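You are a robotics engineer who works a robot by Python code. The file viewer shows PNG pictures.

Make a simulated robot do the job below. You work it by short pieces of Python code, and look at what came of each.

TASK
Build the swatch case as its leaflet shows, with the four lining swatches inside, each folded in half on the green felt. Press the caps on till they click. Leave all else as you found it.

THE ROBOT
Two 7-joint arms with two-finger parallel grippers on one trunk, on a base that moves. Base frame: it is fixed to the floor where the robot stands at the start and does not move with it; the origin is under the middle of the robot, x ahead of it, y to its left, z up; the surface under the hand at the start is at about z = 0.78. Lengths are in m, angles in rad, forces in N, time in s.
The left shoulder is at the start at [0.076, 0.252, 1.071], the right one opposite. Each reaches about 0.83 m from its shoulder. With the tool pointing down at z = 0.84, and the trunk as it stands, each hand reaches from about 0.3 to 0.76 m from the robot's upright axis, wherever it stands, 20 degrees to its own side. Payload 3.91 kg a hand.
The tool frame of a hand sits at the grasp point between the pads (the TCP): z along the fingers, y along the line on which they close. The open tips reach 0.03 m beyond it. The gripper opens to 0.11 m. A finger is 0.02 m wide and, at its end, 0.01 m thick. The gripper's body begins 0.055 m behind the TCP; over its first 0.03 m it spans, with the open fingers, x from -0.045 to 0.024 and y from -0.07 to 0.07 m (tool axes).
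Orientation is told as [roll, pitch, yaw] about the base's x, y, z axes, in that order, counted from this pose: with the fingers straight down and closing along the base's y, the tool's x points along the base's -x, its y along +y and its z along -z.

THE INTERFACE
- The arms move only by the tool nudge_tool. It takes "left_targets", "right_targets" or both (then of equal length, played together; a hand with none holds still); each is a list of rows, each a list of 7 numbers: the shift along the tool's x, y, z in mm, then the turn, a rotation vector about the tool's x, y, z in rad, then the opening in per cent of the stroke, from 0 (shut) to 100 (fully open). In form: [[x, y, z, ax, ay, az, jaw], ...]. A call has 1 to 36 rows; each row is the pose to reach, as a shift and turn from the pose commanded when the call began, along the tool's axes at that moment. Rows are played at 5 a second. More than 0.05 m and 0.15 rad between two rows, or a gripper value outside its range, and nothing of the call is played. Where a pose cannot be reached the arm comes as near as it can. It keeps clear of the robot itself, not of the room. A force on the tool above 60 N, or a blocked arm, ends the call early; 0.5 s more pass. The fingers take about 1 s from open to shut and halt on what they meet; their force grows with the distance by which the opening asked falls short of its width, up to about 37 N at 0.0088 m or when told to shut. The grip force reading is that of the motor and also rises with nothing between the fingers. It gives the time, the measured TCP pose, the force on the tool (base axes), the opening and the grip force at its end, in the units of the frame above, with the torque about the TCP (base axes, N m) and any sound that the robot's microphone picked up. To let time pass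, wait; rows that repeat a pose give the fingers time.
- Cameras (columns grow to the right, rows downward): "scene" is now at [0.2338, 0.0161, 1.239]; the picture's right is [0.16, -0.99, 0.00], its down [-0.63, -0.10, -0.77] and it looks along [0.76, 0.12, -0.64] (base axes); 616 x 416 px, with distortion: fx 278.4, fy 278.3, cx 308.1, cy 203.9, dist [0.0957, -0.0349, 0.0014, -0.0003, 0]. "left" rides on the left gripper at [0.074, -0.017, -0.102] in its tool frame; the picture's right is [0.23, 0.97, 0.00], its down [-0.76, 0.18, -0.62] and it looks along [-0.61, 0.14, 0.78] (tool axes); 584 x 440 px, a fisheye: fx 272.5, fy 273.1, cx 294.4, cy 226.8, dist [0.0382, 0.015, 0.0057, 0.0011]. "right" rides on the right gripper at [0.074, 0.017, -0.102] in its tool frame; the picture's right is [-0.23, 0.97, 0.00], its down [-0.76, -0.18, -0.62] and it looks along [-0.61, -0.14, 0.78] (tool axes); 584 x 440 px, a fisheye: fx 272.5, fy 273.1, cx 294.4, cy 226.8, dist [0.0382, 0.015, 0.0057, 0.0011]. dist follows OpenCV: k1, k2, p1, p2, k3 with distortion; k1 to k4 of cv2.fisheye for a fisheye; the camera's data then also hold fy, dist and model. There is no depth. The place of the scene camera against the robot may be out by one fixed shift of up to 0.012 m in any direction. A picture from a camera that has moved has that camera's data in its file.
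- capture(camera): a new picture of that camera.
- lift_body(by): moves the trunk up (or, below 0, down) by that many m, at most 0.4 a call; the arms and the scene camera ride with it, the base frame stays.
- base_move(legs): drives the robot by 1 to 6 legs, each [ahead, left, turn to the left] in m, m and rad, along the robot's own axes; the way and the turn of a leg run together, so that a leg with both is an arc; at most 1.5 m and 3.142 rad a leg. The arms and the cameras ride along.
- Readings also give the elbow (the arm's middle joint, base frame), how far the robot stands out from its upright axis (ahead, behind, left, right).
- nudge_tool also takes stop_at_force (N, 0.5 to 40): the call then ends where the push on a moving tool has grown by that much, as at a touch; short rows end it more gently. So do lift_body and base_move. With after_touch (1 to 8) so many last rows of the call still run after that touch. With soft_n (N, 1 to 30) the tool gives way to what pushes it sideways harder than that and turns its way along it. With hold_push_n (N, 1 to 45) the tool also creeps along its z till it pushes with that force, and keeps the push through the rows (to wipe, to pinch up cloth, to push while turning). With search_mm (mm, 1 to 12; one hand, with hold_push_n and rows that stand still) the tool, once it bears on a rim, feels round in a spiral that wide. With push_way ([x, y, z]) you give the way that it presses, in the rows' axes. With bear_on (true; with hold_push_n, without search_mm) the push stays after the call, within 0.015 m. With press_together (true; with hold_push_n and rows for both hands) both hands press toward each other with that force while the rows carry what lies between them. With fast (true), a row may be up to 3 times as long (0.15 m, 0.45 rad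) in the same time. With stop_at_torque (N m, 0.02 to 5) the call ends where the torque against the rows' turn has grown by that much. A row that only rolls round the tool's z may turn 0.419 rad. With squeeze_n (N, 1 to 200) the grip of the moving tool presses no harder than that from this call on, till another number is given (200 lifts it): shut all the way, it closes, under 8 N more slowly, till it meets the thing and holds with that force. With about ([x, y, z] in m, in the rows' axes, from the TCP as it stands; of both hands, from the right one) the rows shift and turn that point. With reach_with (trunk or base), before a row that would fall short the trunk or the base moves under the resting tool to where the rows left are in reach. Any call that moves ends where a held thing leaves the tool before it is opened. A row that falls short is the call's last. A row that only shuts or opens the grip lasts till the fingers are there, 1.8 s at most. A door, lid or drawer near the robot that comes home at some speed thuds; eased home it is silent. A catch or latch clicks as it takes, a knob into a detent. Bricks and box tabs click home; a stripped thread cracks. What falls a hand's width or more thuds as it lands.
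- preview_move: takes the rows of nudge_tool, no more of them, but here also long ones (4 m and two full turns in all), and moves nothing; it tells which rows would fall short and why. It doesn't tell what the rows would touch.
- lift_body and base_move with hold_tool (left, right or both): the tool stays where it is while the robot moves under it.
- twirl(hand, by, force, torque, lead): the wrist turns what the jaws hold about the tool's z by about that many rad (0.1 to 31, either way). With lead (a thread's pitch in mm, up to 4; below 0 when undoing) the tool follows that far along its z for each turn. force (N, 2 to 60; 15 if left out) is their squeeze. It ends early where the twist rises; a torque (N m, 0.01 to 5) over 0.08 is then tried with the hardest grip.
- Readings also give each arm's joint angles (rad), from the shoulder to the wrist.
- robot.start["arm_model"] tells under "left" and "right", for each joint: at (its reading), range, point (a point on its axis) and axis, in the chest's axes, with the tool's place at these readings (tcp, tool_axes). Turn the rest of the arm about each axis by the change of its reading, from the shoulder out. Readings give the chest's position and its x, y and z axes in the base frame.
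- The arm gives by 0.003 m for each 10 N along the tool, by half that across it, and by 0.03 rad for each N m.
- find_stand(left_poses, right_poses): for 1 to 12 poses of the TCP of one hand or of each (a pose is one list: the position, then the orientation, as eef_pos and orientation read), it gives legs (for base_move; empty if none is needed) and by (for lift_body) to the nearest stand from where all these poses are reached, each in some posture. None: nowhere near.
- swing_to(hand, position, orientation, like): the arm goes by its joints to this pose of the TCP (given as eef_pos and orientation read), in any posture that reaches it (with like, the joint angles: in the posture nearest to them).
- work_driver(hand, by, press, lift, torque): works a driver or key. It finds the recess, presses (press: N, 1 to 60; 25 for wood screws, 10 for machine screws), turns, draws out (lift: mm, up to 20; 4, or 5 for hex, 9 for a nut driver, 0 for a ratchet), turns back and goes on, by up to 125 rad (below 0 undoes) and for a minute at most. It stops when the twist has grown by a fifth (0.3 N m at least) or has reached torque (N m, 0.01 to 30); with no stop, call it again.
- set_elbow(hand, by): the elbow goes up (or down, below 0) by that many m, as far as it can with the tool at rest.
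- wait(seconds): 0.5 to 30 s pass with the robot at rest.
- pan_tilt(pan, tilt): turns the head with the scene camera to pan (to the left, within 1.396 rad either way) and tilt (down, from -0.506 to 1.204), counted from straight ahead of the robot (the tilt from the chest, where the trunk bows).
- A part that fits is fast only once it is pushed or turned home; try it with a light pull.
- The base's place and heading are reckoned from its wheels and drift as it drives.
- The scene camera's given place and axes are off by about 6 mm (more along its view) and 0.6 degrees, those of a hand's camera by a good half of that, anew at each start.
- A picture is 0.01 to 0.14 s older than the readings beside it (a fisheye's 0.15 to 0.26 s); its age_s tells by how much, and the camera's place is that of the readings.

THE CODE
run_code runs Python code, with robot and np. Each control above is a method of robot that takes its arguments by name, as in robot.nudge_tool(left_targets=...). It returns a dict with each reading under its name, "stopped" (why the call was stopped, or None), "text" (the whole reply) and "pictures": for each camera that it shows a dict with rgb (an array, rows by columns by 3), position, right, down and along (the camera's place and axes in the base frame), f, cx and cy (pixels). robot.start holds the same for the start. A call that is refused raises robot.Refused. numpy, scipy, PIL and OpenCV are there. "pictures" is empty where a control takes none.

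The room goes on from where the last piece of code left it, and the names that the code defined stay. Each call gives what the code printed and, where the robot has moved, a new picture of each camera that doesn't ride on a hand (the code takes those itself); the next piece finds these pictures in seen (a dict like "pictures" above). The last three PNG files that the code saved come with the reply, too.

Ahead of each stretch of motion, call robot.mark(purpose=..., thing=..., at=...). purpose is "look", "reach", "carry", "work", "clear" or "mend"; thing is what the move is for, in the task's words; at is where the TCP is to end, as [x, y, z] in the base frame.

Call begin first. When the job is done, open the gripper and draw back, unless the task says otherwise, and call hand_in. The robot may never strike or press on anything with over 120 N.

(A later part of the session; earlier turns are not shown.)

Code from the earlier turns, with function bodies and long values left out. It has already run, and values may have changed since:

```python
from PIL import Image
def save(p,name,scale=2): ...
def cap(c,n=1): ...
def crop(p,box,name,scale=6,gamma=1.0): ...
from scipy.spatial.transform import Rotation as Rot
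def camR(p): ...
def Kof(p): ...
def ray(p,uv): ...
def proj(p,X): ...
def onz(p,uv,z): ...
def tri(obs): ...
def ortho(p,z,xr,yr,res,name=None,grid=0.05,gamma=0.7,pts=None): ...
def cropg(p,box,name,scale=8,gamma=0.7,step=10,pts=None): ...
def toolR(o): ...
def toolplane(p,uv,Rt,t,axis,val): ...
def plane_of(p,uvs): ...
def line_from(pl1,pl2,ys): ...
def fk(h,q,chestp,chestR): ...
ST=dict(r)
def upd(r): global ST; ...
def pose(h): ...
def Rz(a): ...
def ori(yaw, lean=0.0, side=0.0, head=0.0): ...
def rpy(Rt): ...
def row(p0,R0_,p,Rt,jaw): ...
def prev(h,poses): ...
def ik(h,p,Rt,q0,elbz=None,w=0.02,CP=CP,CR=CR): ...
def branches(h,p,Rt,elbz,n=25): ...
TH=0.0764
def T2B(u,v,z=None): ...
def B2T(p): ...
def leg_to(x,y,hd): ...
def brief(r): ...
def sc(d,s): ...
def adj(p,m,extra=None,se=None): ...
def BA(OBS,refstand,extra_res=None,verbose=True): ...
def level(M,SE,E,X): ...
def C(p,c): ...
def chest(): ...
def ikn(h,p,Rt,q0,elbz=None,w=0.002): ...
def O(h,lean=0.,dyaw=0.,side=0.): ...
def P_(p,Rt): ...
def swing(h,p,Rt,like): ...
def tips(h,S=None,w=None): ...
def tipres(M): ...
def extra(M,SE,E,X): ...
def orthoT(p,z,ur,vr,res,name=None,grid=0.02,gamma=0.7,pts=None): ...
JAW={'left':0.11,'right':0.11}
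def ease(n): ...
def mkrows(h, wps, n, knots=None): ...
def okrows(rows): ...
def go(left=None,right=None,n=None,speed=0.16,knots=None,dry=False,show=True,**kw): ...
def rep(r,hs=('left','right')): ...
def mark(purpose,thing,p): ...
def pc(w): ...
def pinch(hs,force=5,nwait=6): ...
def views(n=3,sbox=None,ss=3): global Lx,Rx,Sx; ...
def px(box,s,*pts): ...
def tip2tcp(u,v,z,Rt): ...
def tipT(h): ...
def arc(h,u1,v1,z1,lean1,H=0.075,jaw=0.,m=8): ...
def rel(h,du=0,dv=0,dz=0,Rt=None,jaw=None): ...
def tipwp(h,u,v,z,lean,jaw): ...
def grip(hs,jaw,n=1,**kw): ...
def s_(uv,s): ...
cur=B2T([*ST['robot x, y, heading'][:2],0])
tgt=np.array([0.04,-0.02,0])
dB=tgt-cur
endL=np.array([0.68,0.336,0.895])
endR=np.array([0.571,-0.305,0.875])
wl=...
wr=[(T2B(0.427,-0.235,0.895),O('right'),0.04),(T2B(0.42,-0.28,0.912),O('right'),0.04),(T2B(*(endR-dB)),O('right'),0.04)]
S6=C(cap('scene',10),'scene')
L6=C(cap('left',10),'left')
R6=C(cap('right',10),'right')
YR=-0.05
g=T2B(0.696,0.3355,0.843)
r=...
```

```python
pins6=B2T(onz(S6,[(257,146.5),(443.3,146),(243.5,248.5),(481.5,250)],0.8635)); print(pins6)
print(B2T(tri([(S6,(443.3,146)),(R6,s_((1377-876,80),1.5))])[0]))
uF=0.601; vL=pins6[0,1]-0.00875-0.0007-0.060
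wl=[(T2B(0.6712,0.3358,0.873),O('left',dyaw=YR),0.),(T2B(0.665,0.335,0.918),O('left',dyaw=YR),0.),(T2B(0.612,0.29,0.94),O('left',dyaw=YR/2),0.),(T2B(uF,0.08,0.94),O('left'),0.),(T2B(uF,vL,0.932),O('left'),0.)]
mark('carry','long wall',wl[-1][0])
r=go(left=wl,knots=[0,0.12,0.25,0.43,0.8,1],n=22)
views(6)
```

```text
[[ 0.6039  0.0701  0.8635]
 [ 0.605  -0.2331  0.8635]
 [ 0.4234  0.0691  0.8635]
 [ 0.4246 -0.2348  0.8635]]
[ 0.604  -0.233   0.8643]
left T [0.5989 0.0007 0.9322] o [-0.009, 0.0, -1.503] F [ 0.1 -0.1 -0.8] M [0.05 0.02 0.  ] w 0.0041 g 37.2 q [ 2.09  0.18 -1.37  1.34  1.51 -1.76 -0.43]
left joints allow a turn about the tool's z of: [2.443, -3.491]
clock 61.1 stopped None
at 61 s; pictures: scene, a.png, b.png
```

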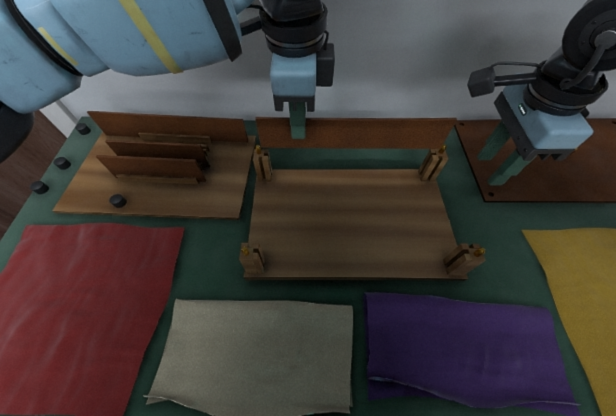

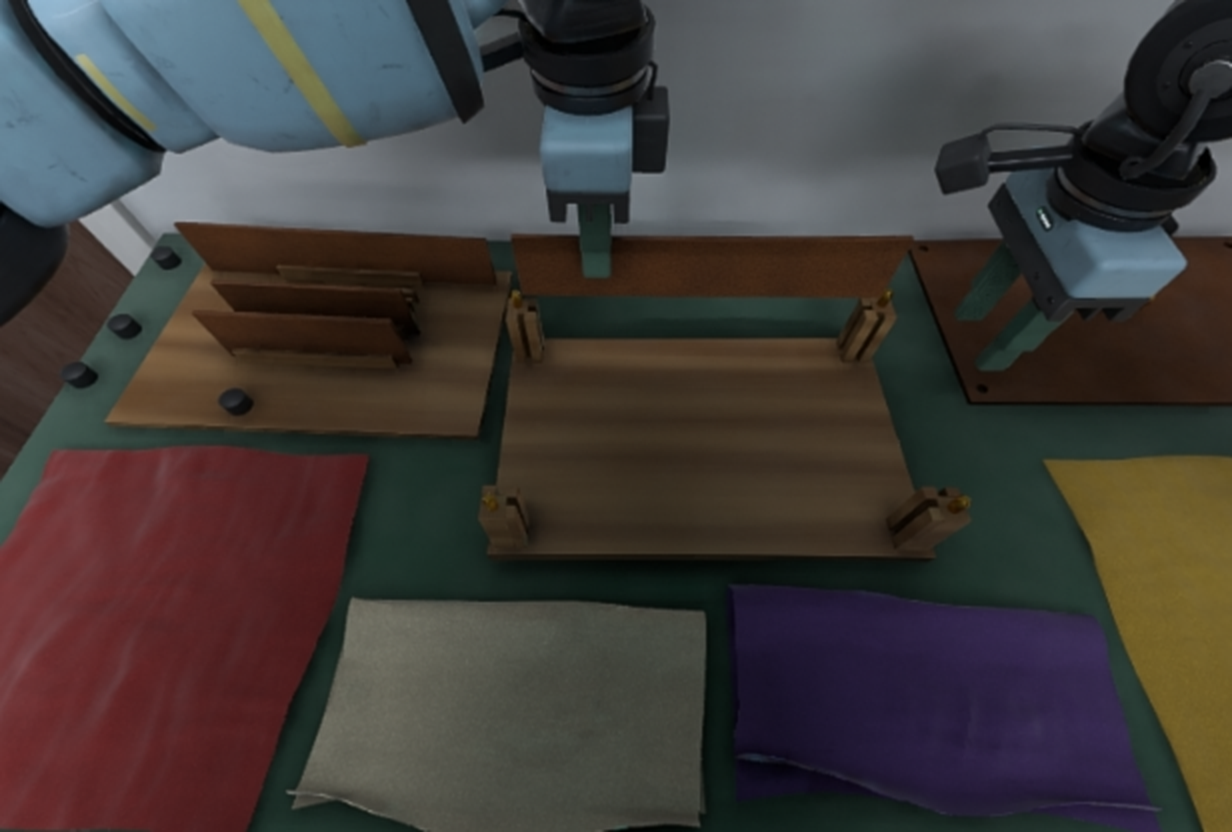

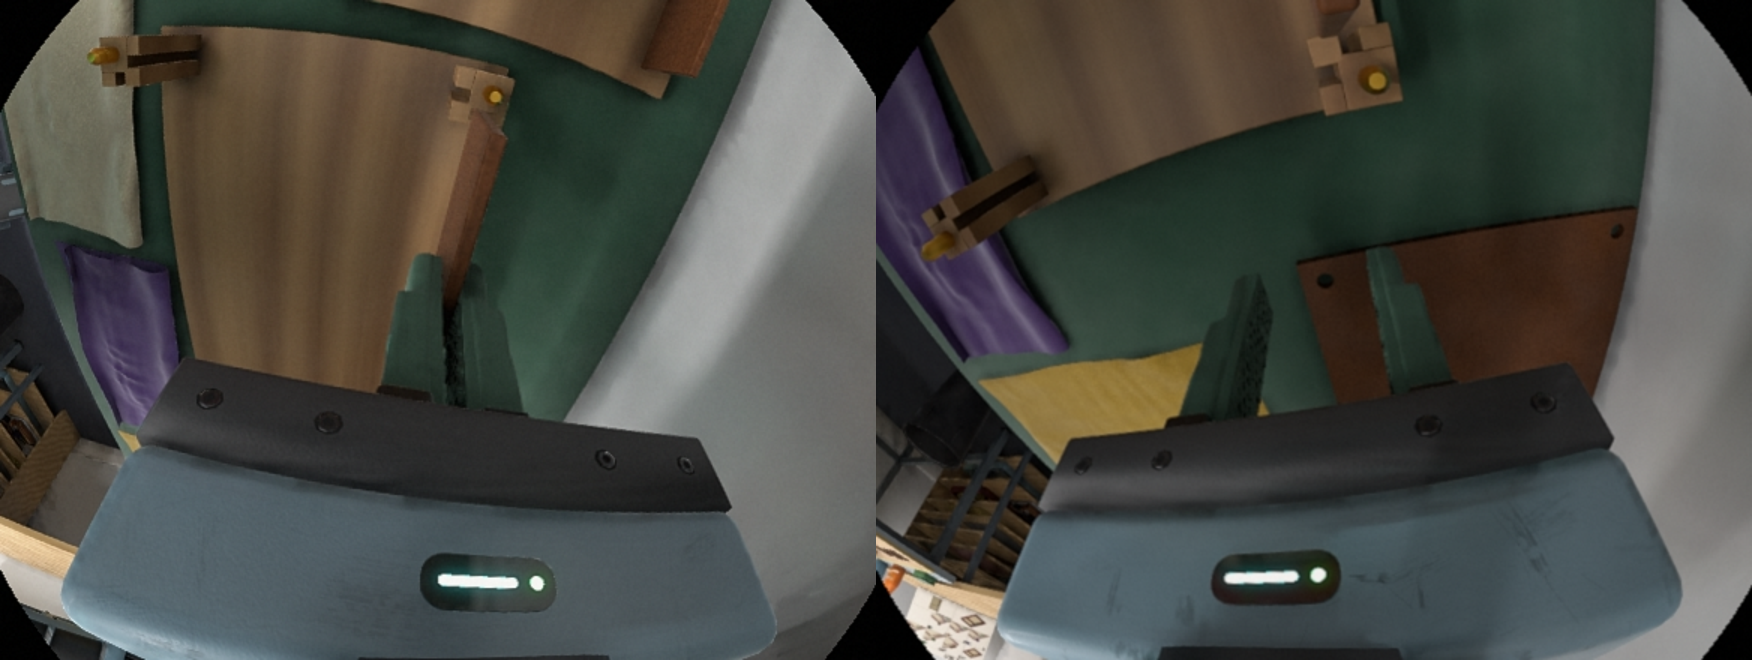

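```python
def pair(ims,name):
    W=sum(i.width for i in ims)+10*(len(ims)-1); H=max(i.height for i in ims); im=Image.new('RGB',(W,H)); x=0
    for i in ims: im.paste(i,(x,0)); x+=i.width+10
    im.save(name)
def orthoI(p,z,ur,vr,res,grid=0.005,gamma=0.6,pts=None):
    orthoT(p,z,ur,vr,res,'/tmp/_t.png',grid,gamma,pts); return Image.open('/tmp/_t.png').copy()
Sx=C(cap('scene',12),'scene'); Lx=C(cap('left',12),'left'); Rx=C(cap('right',12),'right')
pair([orthoI(Lx,0.847,(0.58,0.625),(0.035,0.085),0.00006),orthoI(Rx,0.847,(0.58,0.625),(-0.25,-0.20),0.00006)],'a.png')
pair([cropg(Sx,(245,110,285,170),None,14,0.55,5),cropg(Sx,(415,110,465,170),None,14,0.55,5)],'b.png')
pair([cropg(Lx,(290,35,350,115),None,12,0.55,5),cropg(Rx,(280,0,360,80),None,12,0.55,5)],'c.png')
print(B2T(Lx['position']),B2T(Rx['position']))
```

```text
[0.5821 0.076  1.0354] [ 0.5916 -0.2243  0.9796]
at 61 s; pictures: a.png, b.png, c.png
```

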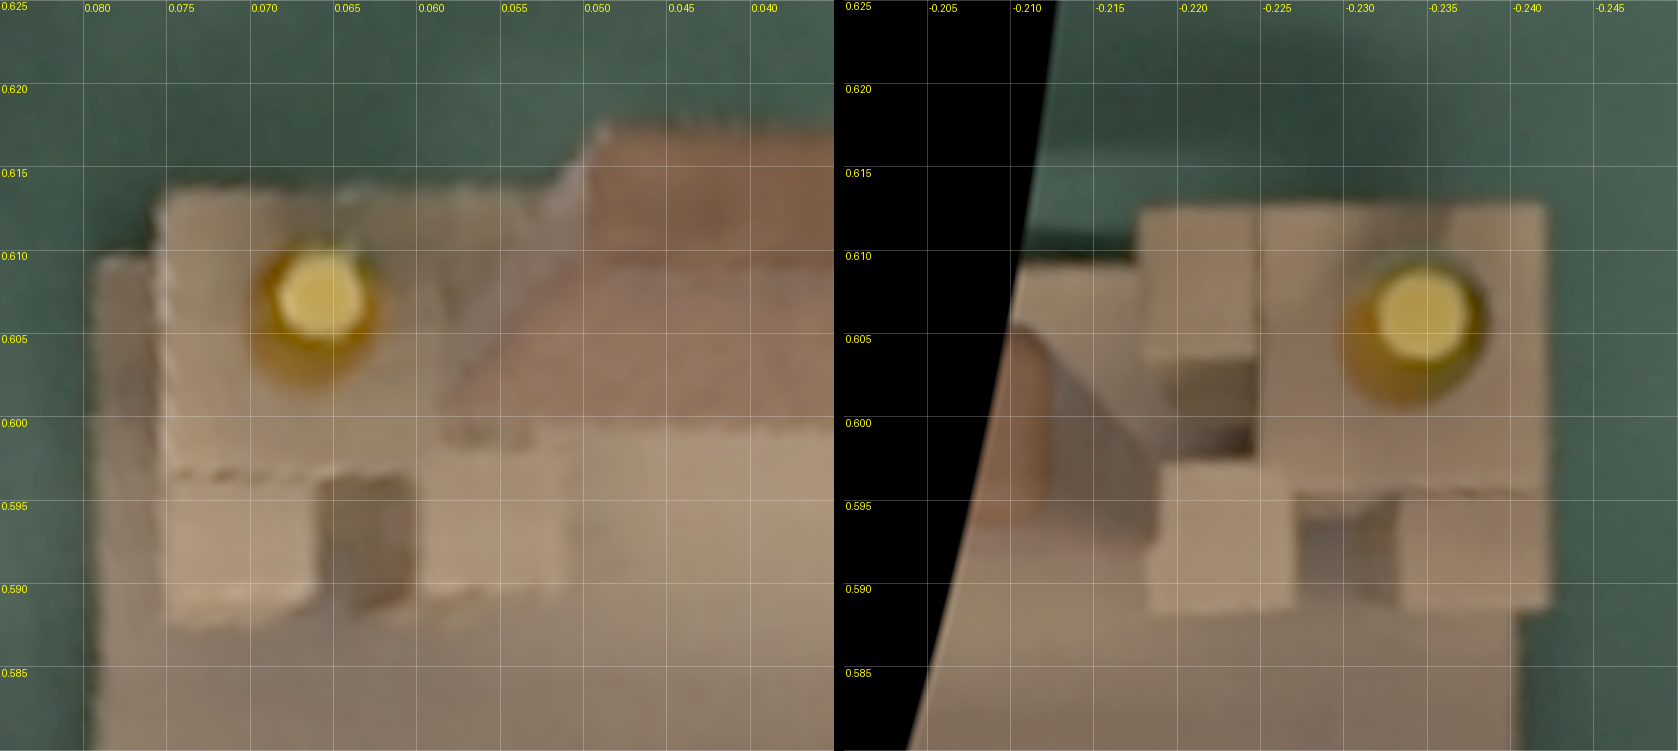

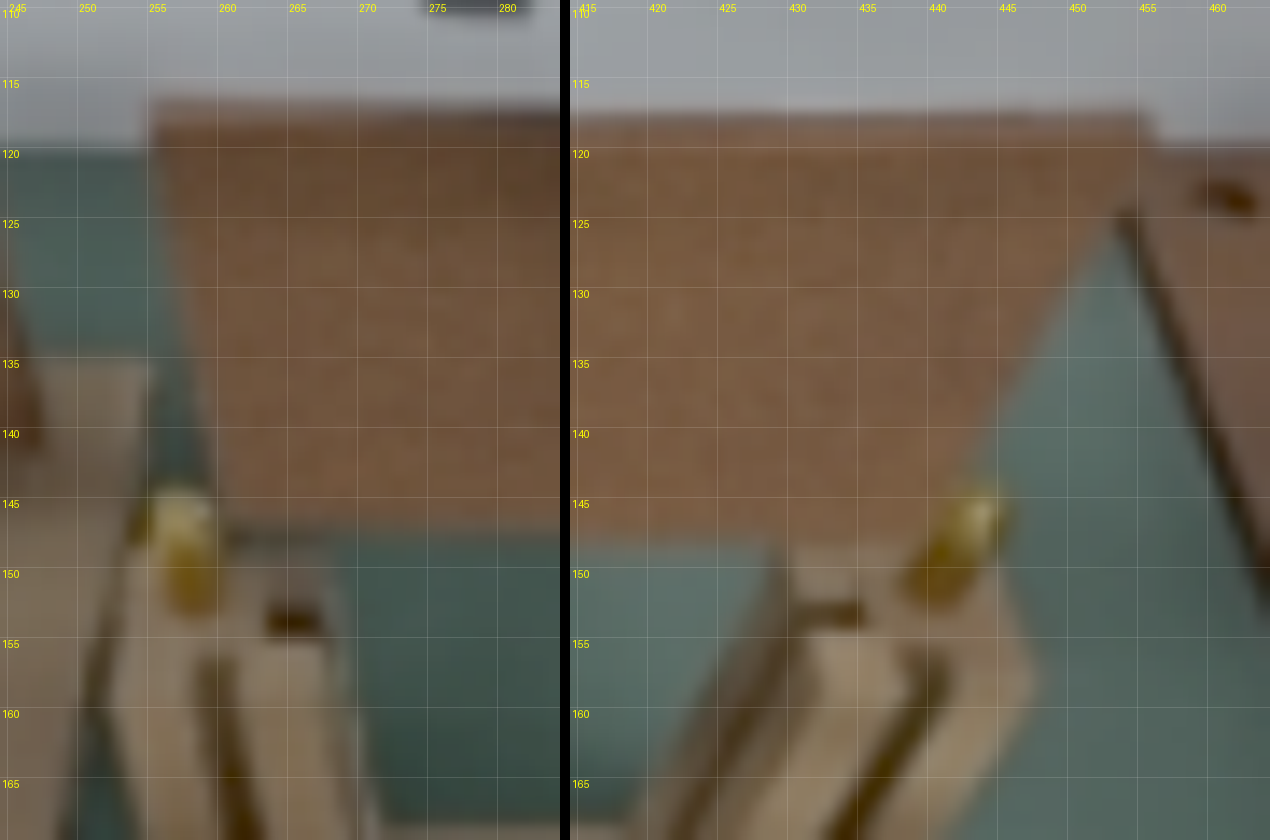

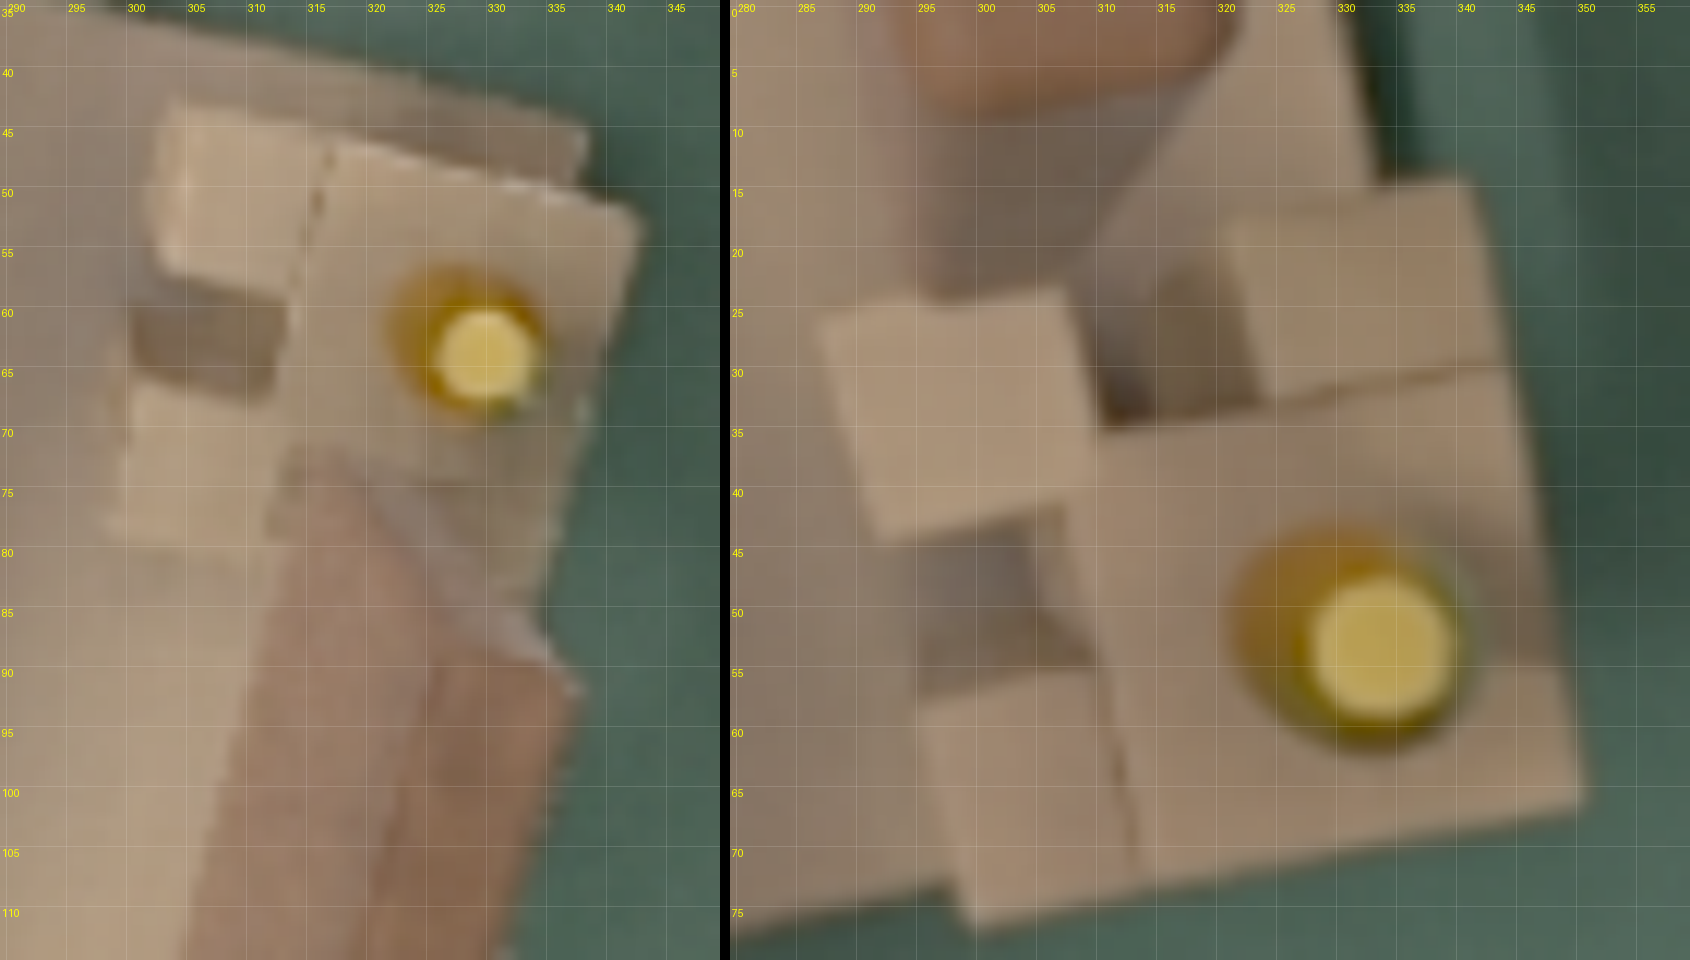

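```python
def onplaneT(p,uv,axis,val):
    d=B2T(ray(p,uv)); o=B2T(p['position']); t=(val-o[axis])/d[:,axis]; return o+d*t[:,None]
print(onplaneT(Sx,[(261.3,147.3),(255.2,118.3)],0,0.5971),onplaneT(Sx,[(439.5,148.3),(456,119)],0,0.592))
print('post tops',onplaneT(Sx,[(265.3,155.3)],0,0.5975),onplaneT(Sx,[(433,154.4)],0,0.5974))
def delta(h,du=0,dv=0,dz=0,dyaw=0,dlean=0,dside=0,jaw=None):
    p,R_=pose(h)
    D=Rz(TH)@Rot.from_rotvec([dside,-dlean,dyaw]).as_matrix()@Rz(-TH)
    return (p+T2B(du,dv,dz),D@R_,JAW[h] if jaw is None else jaw)
w=delta('left',0.0023-0.0003,-0.0041,-0.018,0.0157,0.004)
mark('carry','long wall',w[0])
r=go(left=[delta('left',0.002,-0.0041,-0.007,0.0157,0.004),w],knots=[0,0.5,1],n=4,stop_at_force=4)
def look2(uL,vL,uR,vR,z=0.847,n=10,sb=True):
    global Sx,Lx,Rx
    Sx=C(cap('scene',n),'scene'); Lx=C(cap('left',n),'left'); Rx=C(cap('right',n),'right')
    pair([orthoI(Lx,z,(uL-0.02,uL+0.02),(vL-0.025,vL+0.025),0.00006),orthoI(Rx,z,(uR-0.02,uR+0.02),(vR-0.025,vR+0.025),0.00006)],'a.png')
    print('cams',B2T(Lx['position']),B2T(Rx['position']))
    if sb:
        ims=[]
        for u,v in ((uL,vL),(uR,vR)):
            c=proj(Sx,T2B(u,v,z))[0].round().astype(int); ims.append(cropg(Sx,(c[0]-25,c[1]-35,c[0]+25,c[1]+25),None,14,0.55,5))
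        pair(ims,'b.png')
look2(0.60,0.06,0.60,-0.225)
```

```text
[[0.5971 0.0617 0.8692]
 [0.5971 0.062  0.9274]] [[ 0.592  -0.2202  0.8723]
 [ 0.592  -0.2193  0.9297]]
post tops [[0.5975 0.0578 0.85  ]] [[ 0.5974 -0.219   0.8526]]
left T [ 0.6014 -0.0035  0.9146] o [-0.004, 0.004, -1.482] F [ 0.   0.  -0.8] M [0.05 0.02 0.01] w 0.0041 g 37.0 q [ 2.07  0.16 -1.39  1.33  1.48 -1.73 -0.41]
left joints allow a turn about the tool's z of: [2.443, -3.491]
clock 62.4 stopped None
cams [0.5823 0.0713 1.0181] [ 0.5916 -0.2243  0.9795]
at 62 s; pictures: scene, _t.png, a.png, b.png
```

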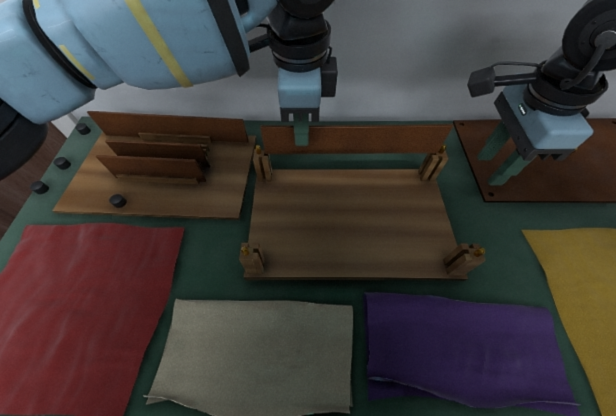

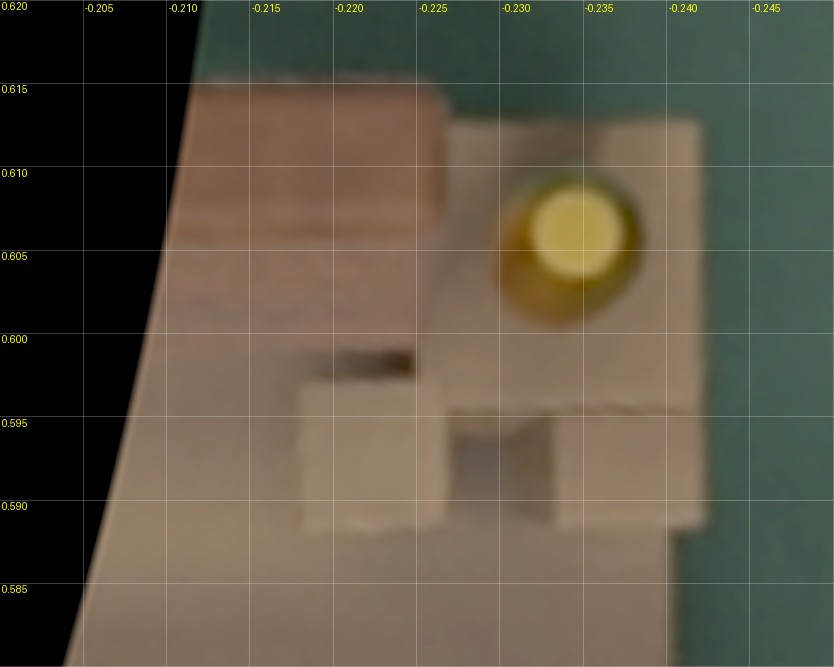

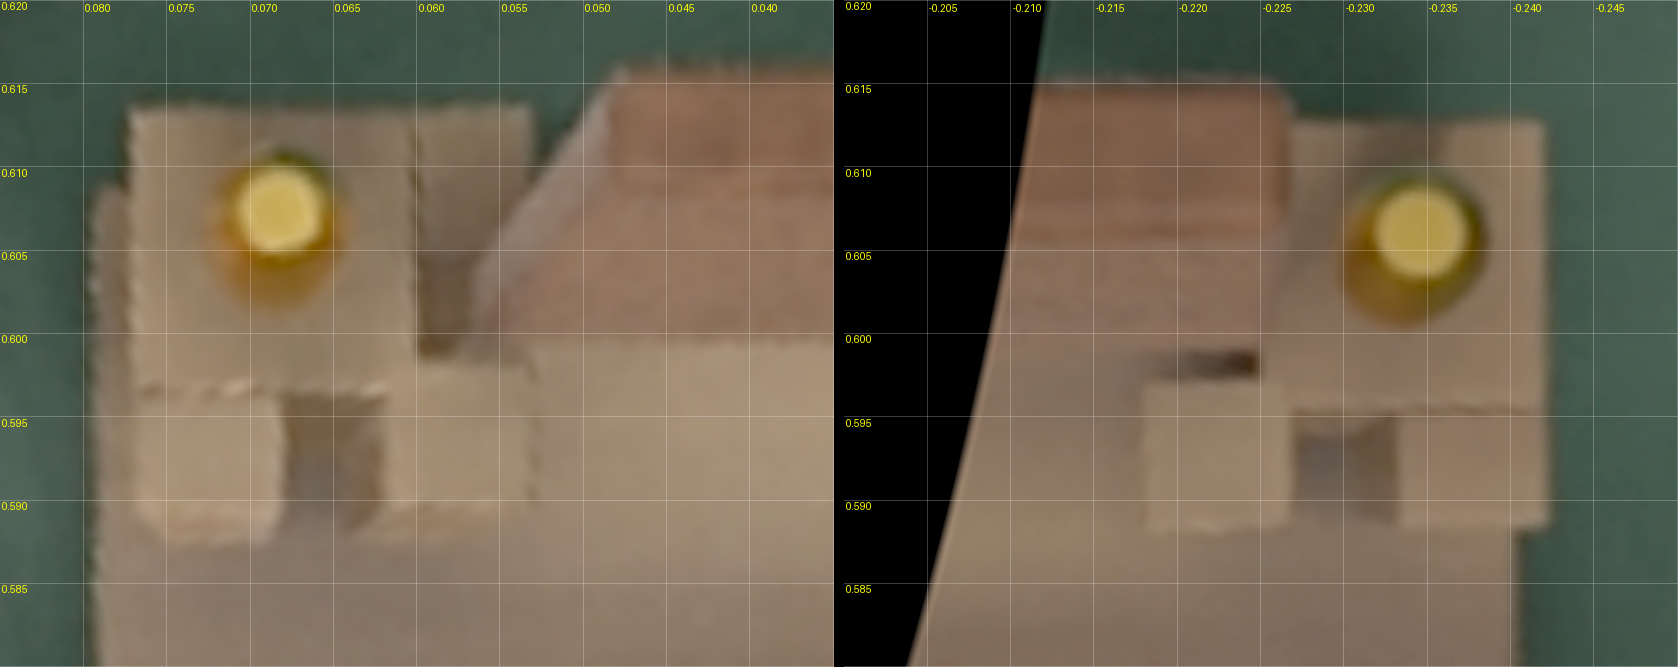

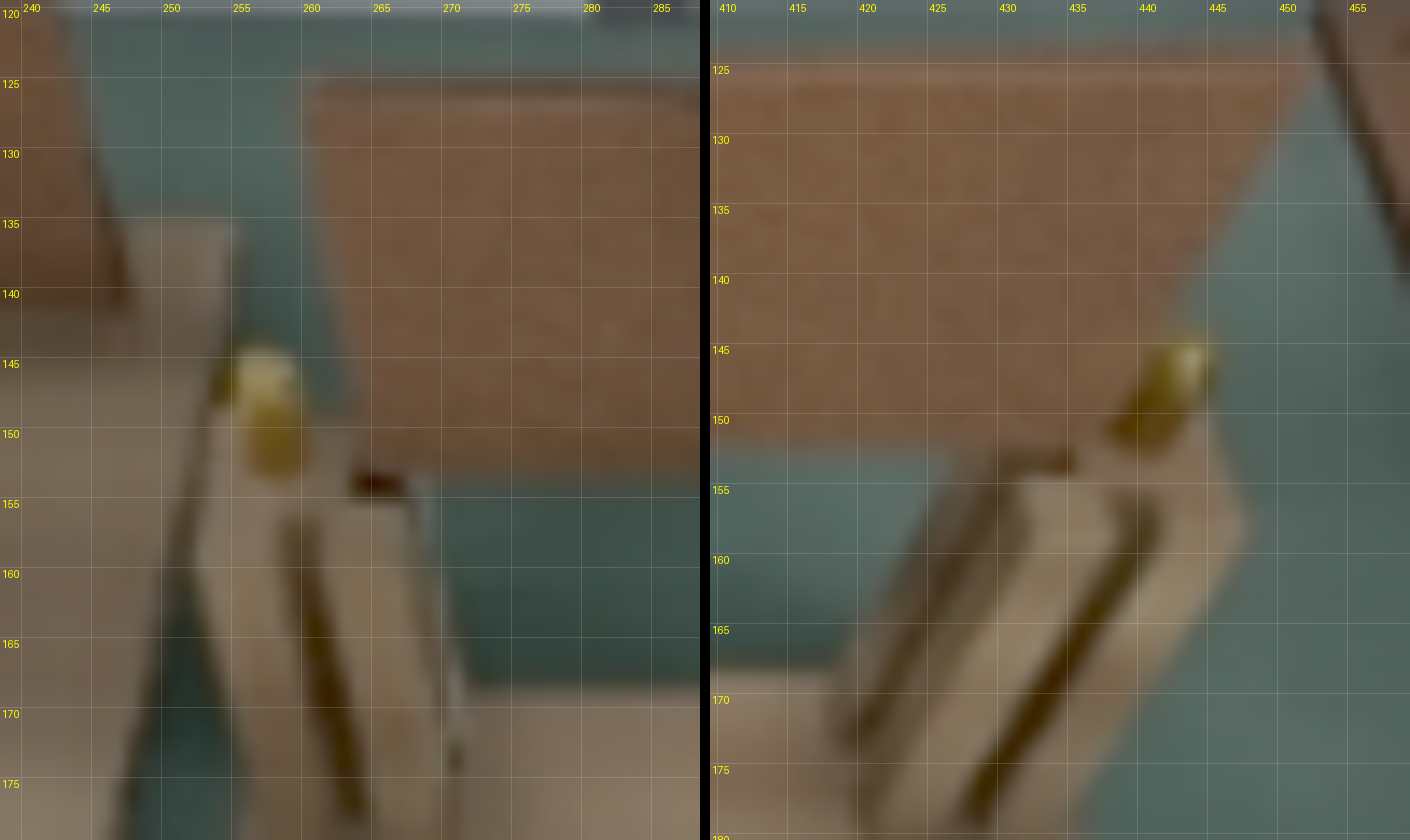

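```python
def orthoI(p,z,ur,vr,res,grid=0.005,gamma=0.6,pts=None):
    import io
    b=io.BytesIO(); b.name='x.png'
    orthoT(p,z,ur,vr,res,b,grid,gamma,pts); b.seek(0); return Image.open(b).copy()
def insert(h,du,dv,dyaw,depth=0.068,f=5,dside=0,dlean=0):
    p0,R0_=pose(h); rows=[]
    zs=[0,0.0005]+list(np.arange(0.0025,0.0101,0.0025))+list(np.arange(0.015,depth,0.005))+[depth]
    for z in zs:
        p,Rt,j=delta(h,du,dv,-z,dyaw,dlean,dside); rows.append([float(x) for x in row(p0,R0_,p,Rt,j)])
    r=upd(robot.nudge_tool(**{h+'_targets':rows},stop_at_force=f)); rep(r,[h]); return r
mark('work','long wall',delta('left',dz=-0.064)[0])
r=insert('left',-0.0001,0.0018,-0.002)
look2(0.60,0.06,0.60,-0.225)
```

```text
left T [ 0.601  -0.0022  0.8513] o [-0.002, 0.002, -1.482] F [0.2 0.2 0.3] M [-0.03  0.03 -0.01] w 0.0041 g 37.1 q [ 1.98  0.18 -1.44  1.34  1.41 -1.64 -0.42]
left joints allow a turn about the tool's z of: [2.443, -3.491]
stopped in row 18 (left hand): the force on the tool changed by as much as was asked; the commanded pose now lies on the row's line, as far along as the tool got
clock 66.7 stopped stopped in row 18 (left hand): the force on the tool changed by as much as was asked; the commanded pose now lies on the row's line, as far along as the tool got
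cams [0.5819 0.0728 0.9548] [ 0.5914 -0.2243  0.9796]
at 67 s; pictures: scene, a.png, b.png
```

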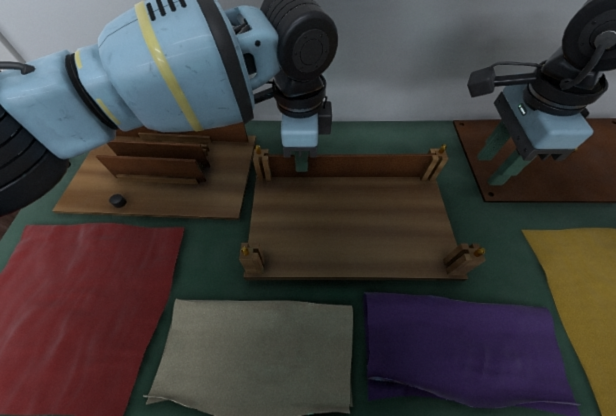

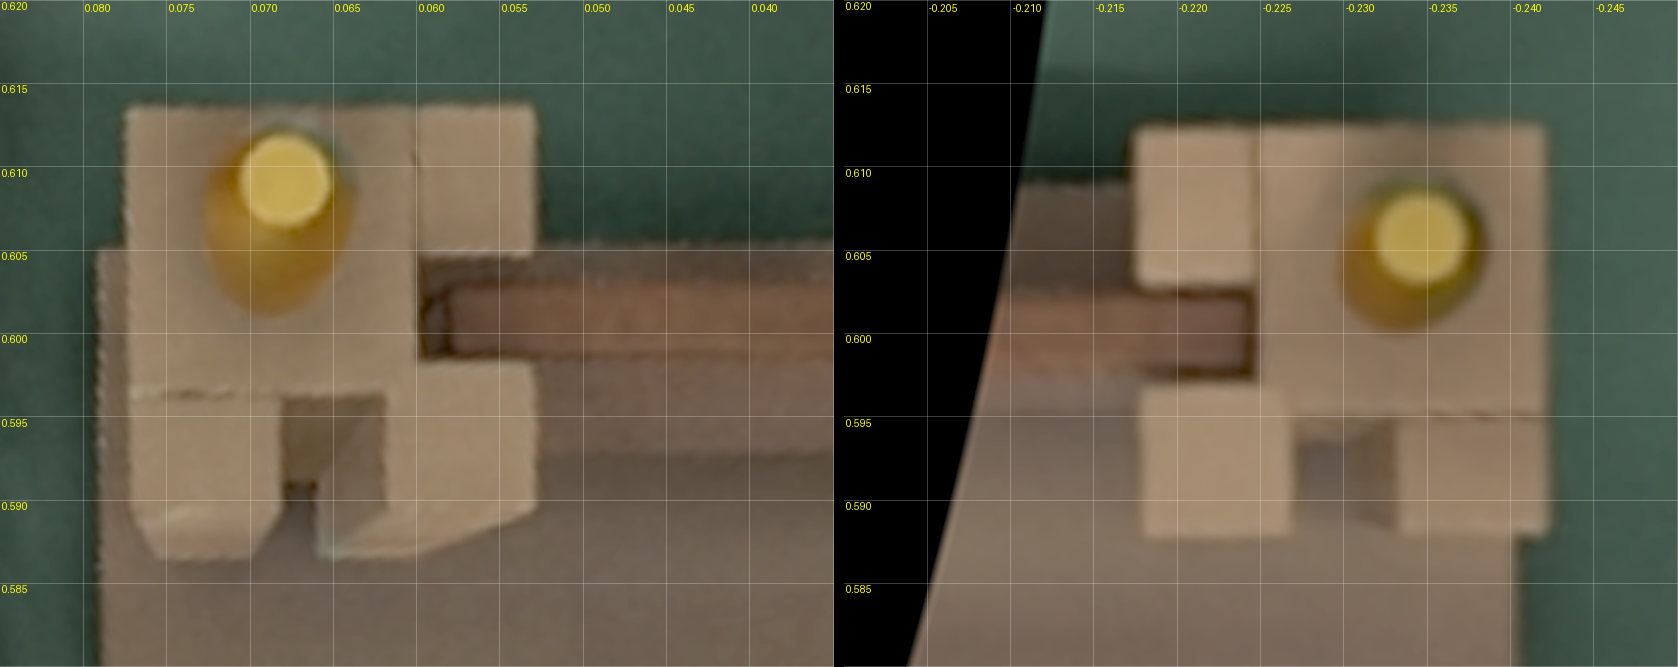

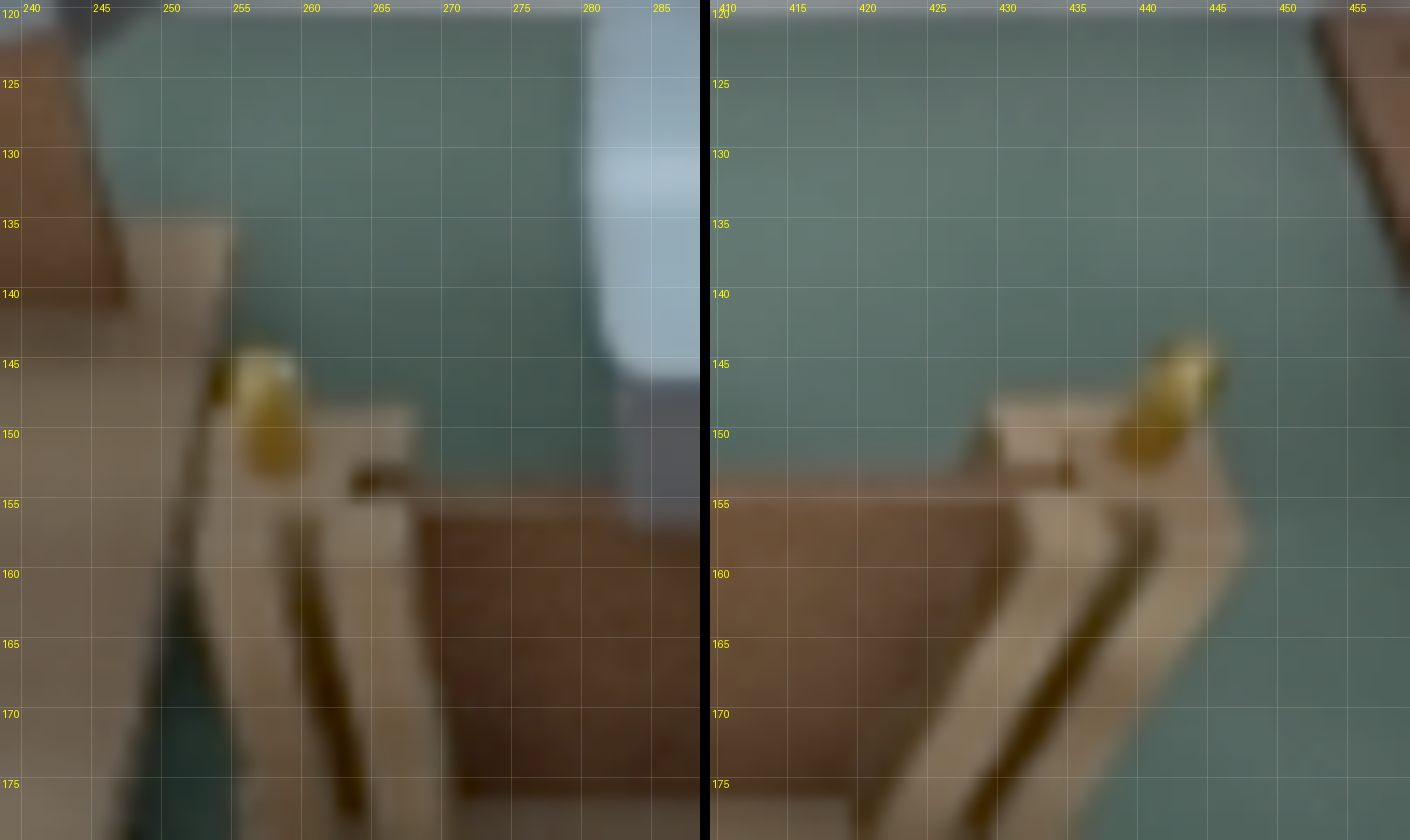

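```python
mark('clear','long wall',T2B(0.60,0,0.9))
r=grip(['left'],0.02)
hv=T2B(0.695,0.335,0.885)
wl=[(T2B(0.601,-0.002,0.885),O('left'),0.02),(T2B(0.598,0.04,0.908),O('left'),0.02),(T2B(0.605,0.24,0.908),O('left',dyaw=YR/2),0.02),(hv,O('left',dyaw=YR),0.02)]
pr=B2T(pose('right')[0]); er=np.array([0.399,-0.299,0.875])
wr=[(T2B(*(pr+(er-pr)*s)),O('right'),0.04) for s in (0.12,0.28,0.68,1)]
mark('reach','long wall',hv)
r=go(left=wl,right=wr,knots=[0,0.12,0.28,0.68,1],n=14)
Lx=C(cap('left',8),'left'); Rx=C(cap('right',8),'right'); Sx=C(cap('scene',8),'scene')
orthoT(Lx,0.838,(0.64,0.76),(0.27,0.42),0.00016,'a.png',grid=0.01,gamma=0.55)
orthoI(Rx,0.847,(0.405,0.45),(-0.25,-0.20),0.00006).save('b.png')
print(B2T(onz(Sx,[s_((174,222),2),s_((487,239),2)],0.838)))
```

```text
left T [ 0.601  -0.0023  0.8512] o [-0.002, 0.002, -1.482] F [ 0.2  0.2 -0.3] M [-0.03  0.02  0.  ] w 0.0202 g 0.1 q [ 1.98  0.18 -1.44  1.34  1.41 -1.64 -0.42]
left_mean force: [0.15, 0.14, -0.14]
right_mean force: [-0.16, 0.05, 0.11]
left joints allow a turn about the tool's z of: [2.443, -3.491]
clock 67.2 stopped None
Traceback (most recent call last):
  File "code41", line 9, in <module>
    r=go(left=wl,right=wr,knots=[0,0.12,0.28,0.68,1],n=14)
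  File "code21", line 37, in go
    r=upd(robot.nudge_tool(**args,**kw))
          ~~~~~~~~~~~~~~~~^^^^^^^^^^^^^
Refused: row 7 steps farther than a row can; nothing moved
at 67 s; pictures: scene
```

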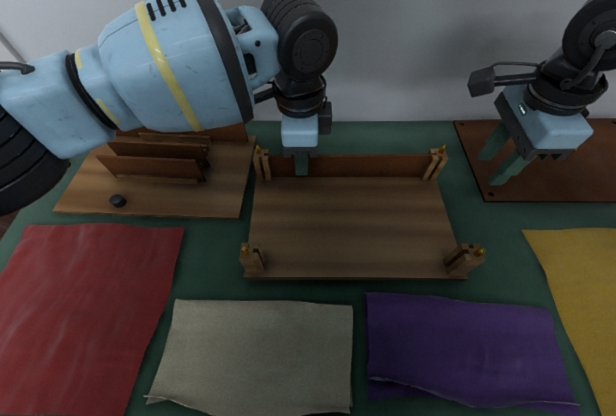

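```python
_go=go
def go(left=None,right=None,n=None,knots=None,**kw):
    W={h:w for h,w in (('left',left),('right',right)) if w is not None}
    while n is not None and n<36:
        m=[okrows(mkrows(h,w,n,knots)) for h,w in W.items()]
        if max(a for a,b in m)<47 and max(b for a,b in m)<0.145: break
        n+=1
    return _go(left=left,right=right,n=n,knots=knots,**kw)
r=go(left=wl,right=wr,knots=[0,0.12,0.28,0.68,1],n=16)
Lx=C(cap('left',8),'left'); Rx=C(cap('right',8),'right'); Sx=C(cap('scene',8),'scene')
orthoT(Lx,0.838,(0.64,0.76),(0.27,0.42),0.00016,'a.png',grid=0.01,gamma=0.55)
orthoI(Rx,0.847,(0.405,0.45),(-0.25,-0.20),0.00006).save('b.png')
print(B2T(onz(Sx,[s_((174,222),2),s_((487,239),2)],0.838)))
```

```text
left T [0.6963 0.3356 0.8842] o [-0.005, -0.007, -1.55] F [ 0.1 -0.1 -0.3] M [0.   0.01 0.  ] w 0.0202 g 0.1 q [ 2.02  0.65 -1.35  1.01  1.42 -1.67 -1.28]
right T [ 0.3994 -0.2994  0.8751] o [-0.002, 0.002, -1.497] F [-0.1  0.   0.1] M [ 0.01 -0.02  0.01] w 0.04 g 0.0 q [ 1.85  1.23 -1.3   2.42 -1.61  1.65 -0.38]
left joints allow a turn about the tool's z of: [1.745, -4.189]
right joints allow a turn about the tool's z of: [3.316, -2.618]
clock 71.4 stopped None
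[[0.7109 0.3956 0.838 ]
 [0.6974 0.109  0.838 ]]
at 71 s; pictures: scene, a.png, b.png
```

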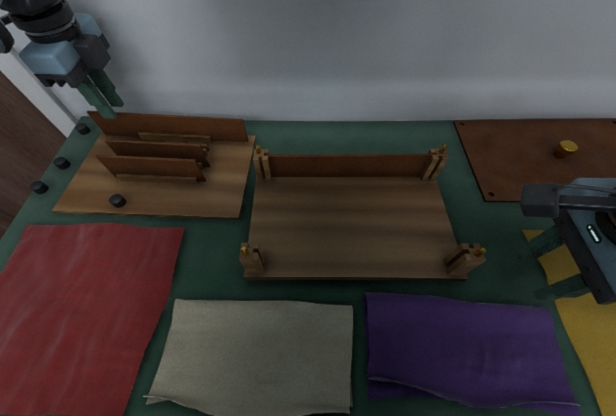

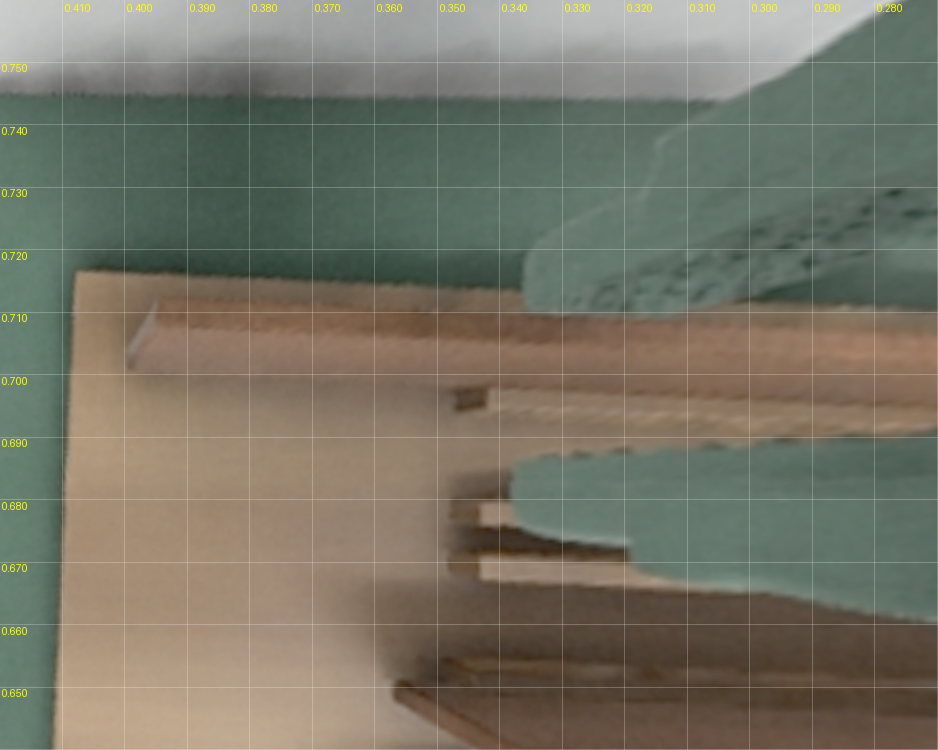

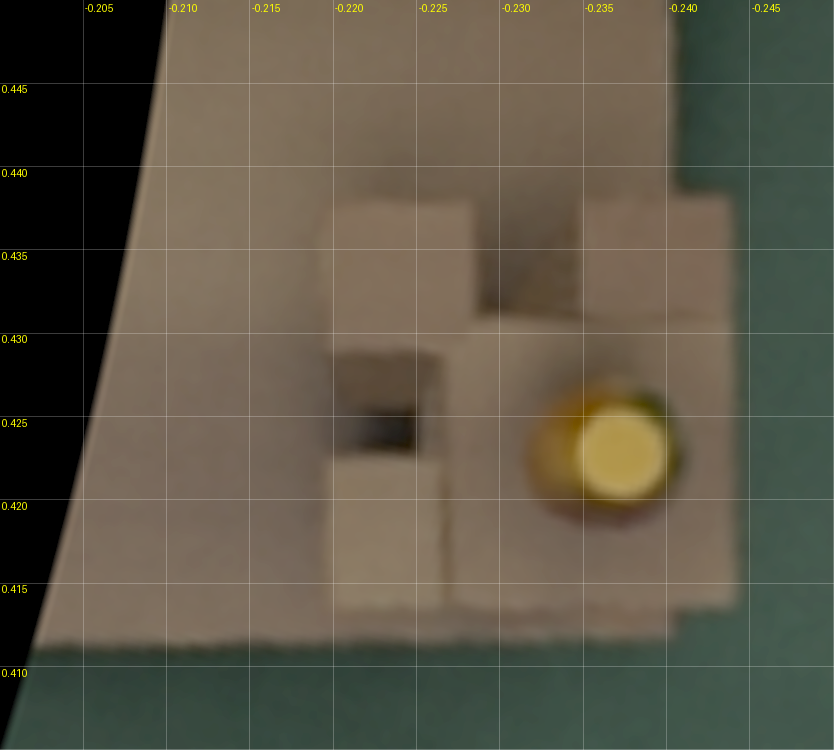

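```python
YR=-0.048
g=T2B(0.7068,0.335,0.843)
mark('reach','long wall',g)
r=go(left=[(T2B(0.706,0.335,0.873),O('left',dyaw=YR),0.02),(g,O('left',dyaw=YR),0.02)],n=5,stop_at_force=None) if False else go(left=[(T2B(0.706,0.335,0.873),O('left',dyaw=YR),0.02),(g,O('left',dyaw=YR),0.02)],n=5)
if r and not r['stopped'] and np.linalg.norm(r['left_ft_force'])<2.5:
    r=grip(['left'],0.)
    if 0.003<r['left_gripper_width']<0.006 and np.linalg.norm(r['left_ft_force'])<4:
        yw=0.012
        wl=[(T2B(0.7066,0.335,0.872),O('left',dyaw=YR),0.),(T2B(0.695,0.335,0.918),O('left',dyaw=YR),0.),(T2B(0.60,0.28,0.94),O('left',dyaw=YR/2),0.),(T2B(0.44,0.025,0.94),O('left',dyaw=yw),0.),(T2B(0.4268,-0.003,0.932),O('left',dyaw=yw),0.),(T2B(0.4268,-0.003,0.9165),O('left',dyaw=yw),0.)]
        mark('carry','long wall',wl[-1][0])
        r=go(left=wl,knots=[0,0.1,0.21,0.38,0.76,0.89,1],n=24)
look2(0.426,0.06,0.426,-0.225)
```

```text
left T [0.707  0.3346 0.8428] o [0.005, 0.005, -1.541] F [ 0.1 -0.  -0.2] M [0.   0.02 0.  ] w 0.0202 g 0.1 q [ 1.98  0.61 -1.39  0.94  1.41 -1.57 -1.3 ]
left joints allow a turn about the tool's z of: [1.571, -4.363]
clock 72.8 stopped None
left T [0.7067 0.3348 0.843 ] o [0.005, 0.005, -1.541] F [-0.3  0.1 -0.2] M [0.   0.02 0.02] w 0.0043 g 36.3 q [ 1.98  0.61 -1.39  0.94  1.41 -1.57 -1.3 ]
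left_mean force: [-0.03, 0.02, -0.11]
right_mean force: [-0.11, -0.09, 0.08]
left joints allow a turn about the tool's z of: [1.571, -4.363]
clock 73.4 stopped None
left T [ 0.4274 -0.0032  0.9169] o [0.002, 0.002, -1.478] F [ 0.1  0.1 -0.8] M [0.04 0.01 0.  ] w 0.0041 g 36.6 q [ 2.1   0.29 -1.44  2.02  1.6  -1.69  0.17]
left joints allow a turn about the tool's z of: [3.142, -2.793]
clock 79.5 stopped None
cams [0.4075 0.0716 1.0201] [ 0.4198 -0.2222  0.9797]
at 80 s; pictures: scene, a.png, b.png
```

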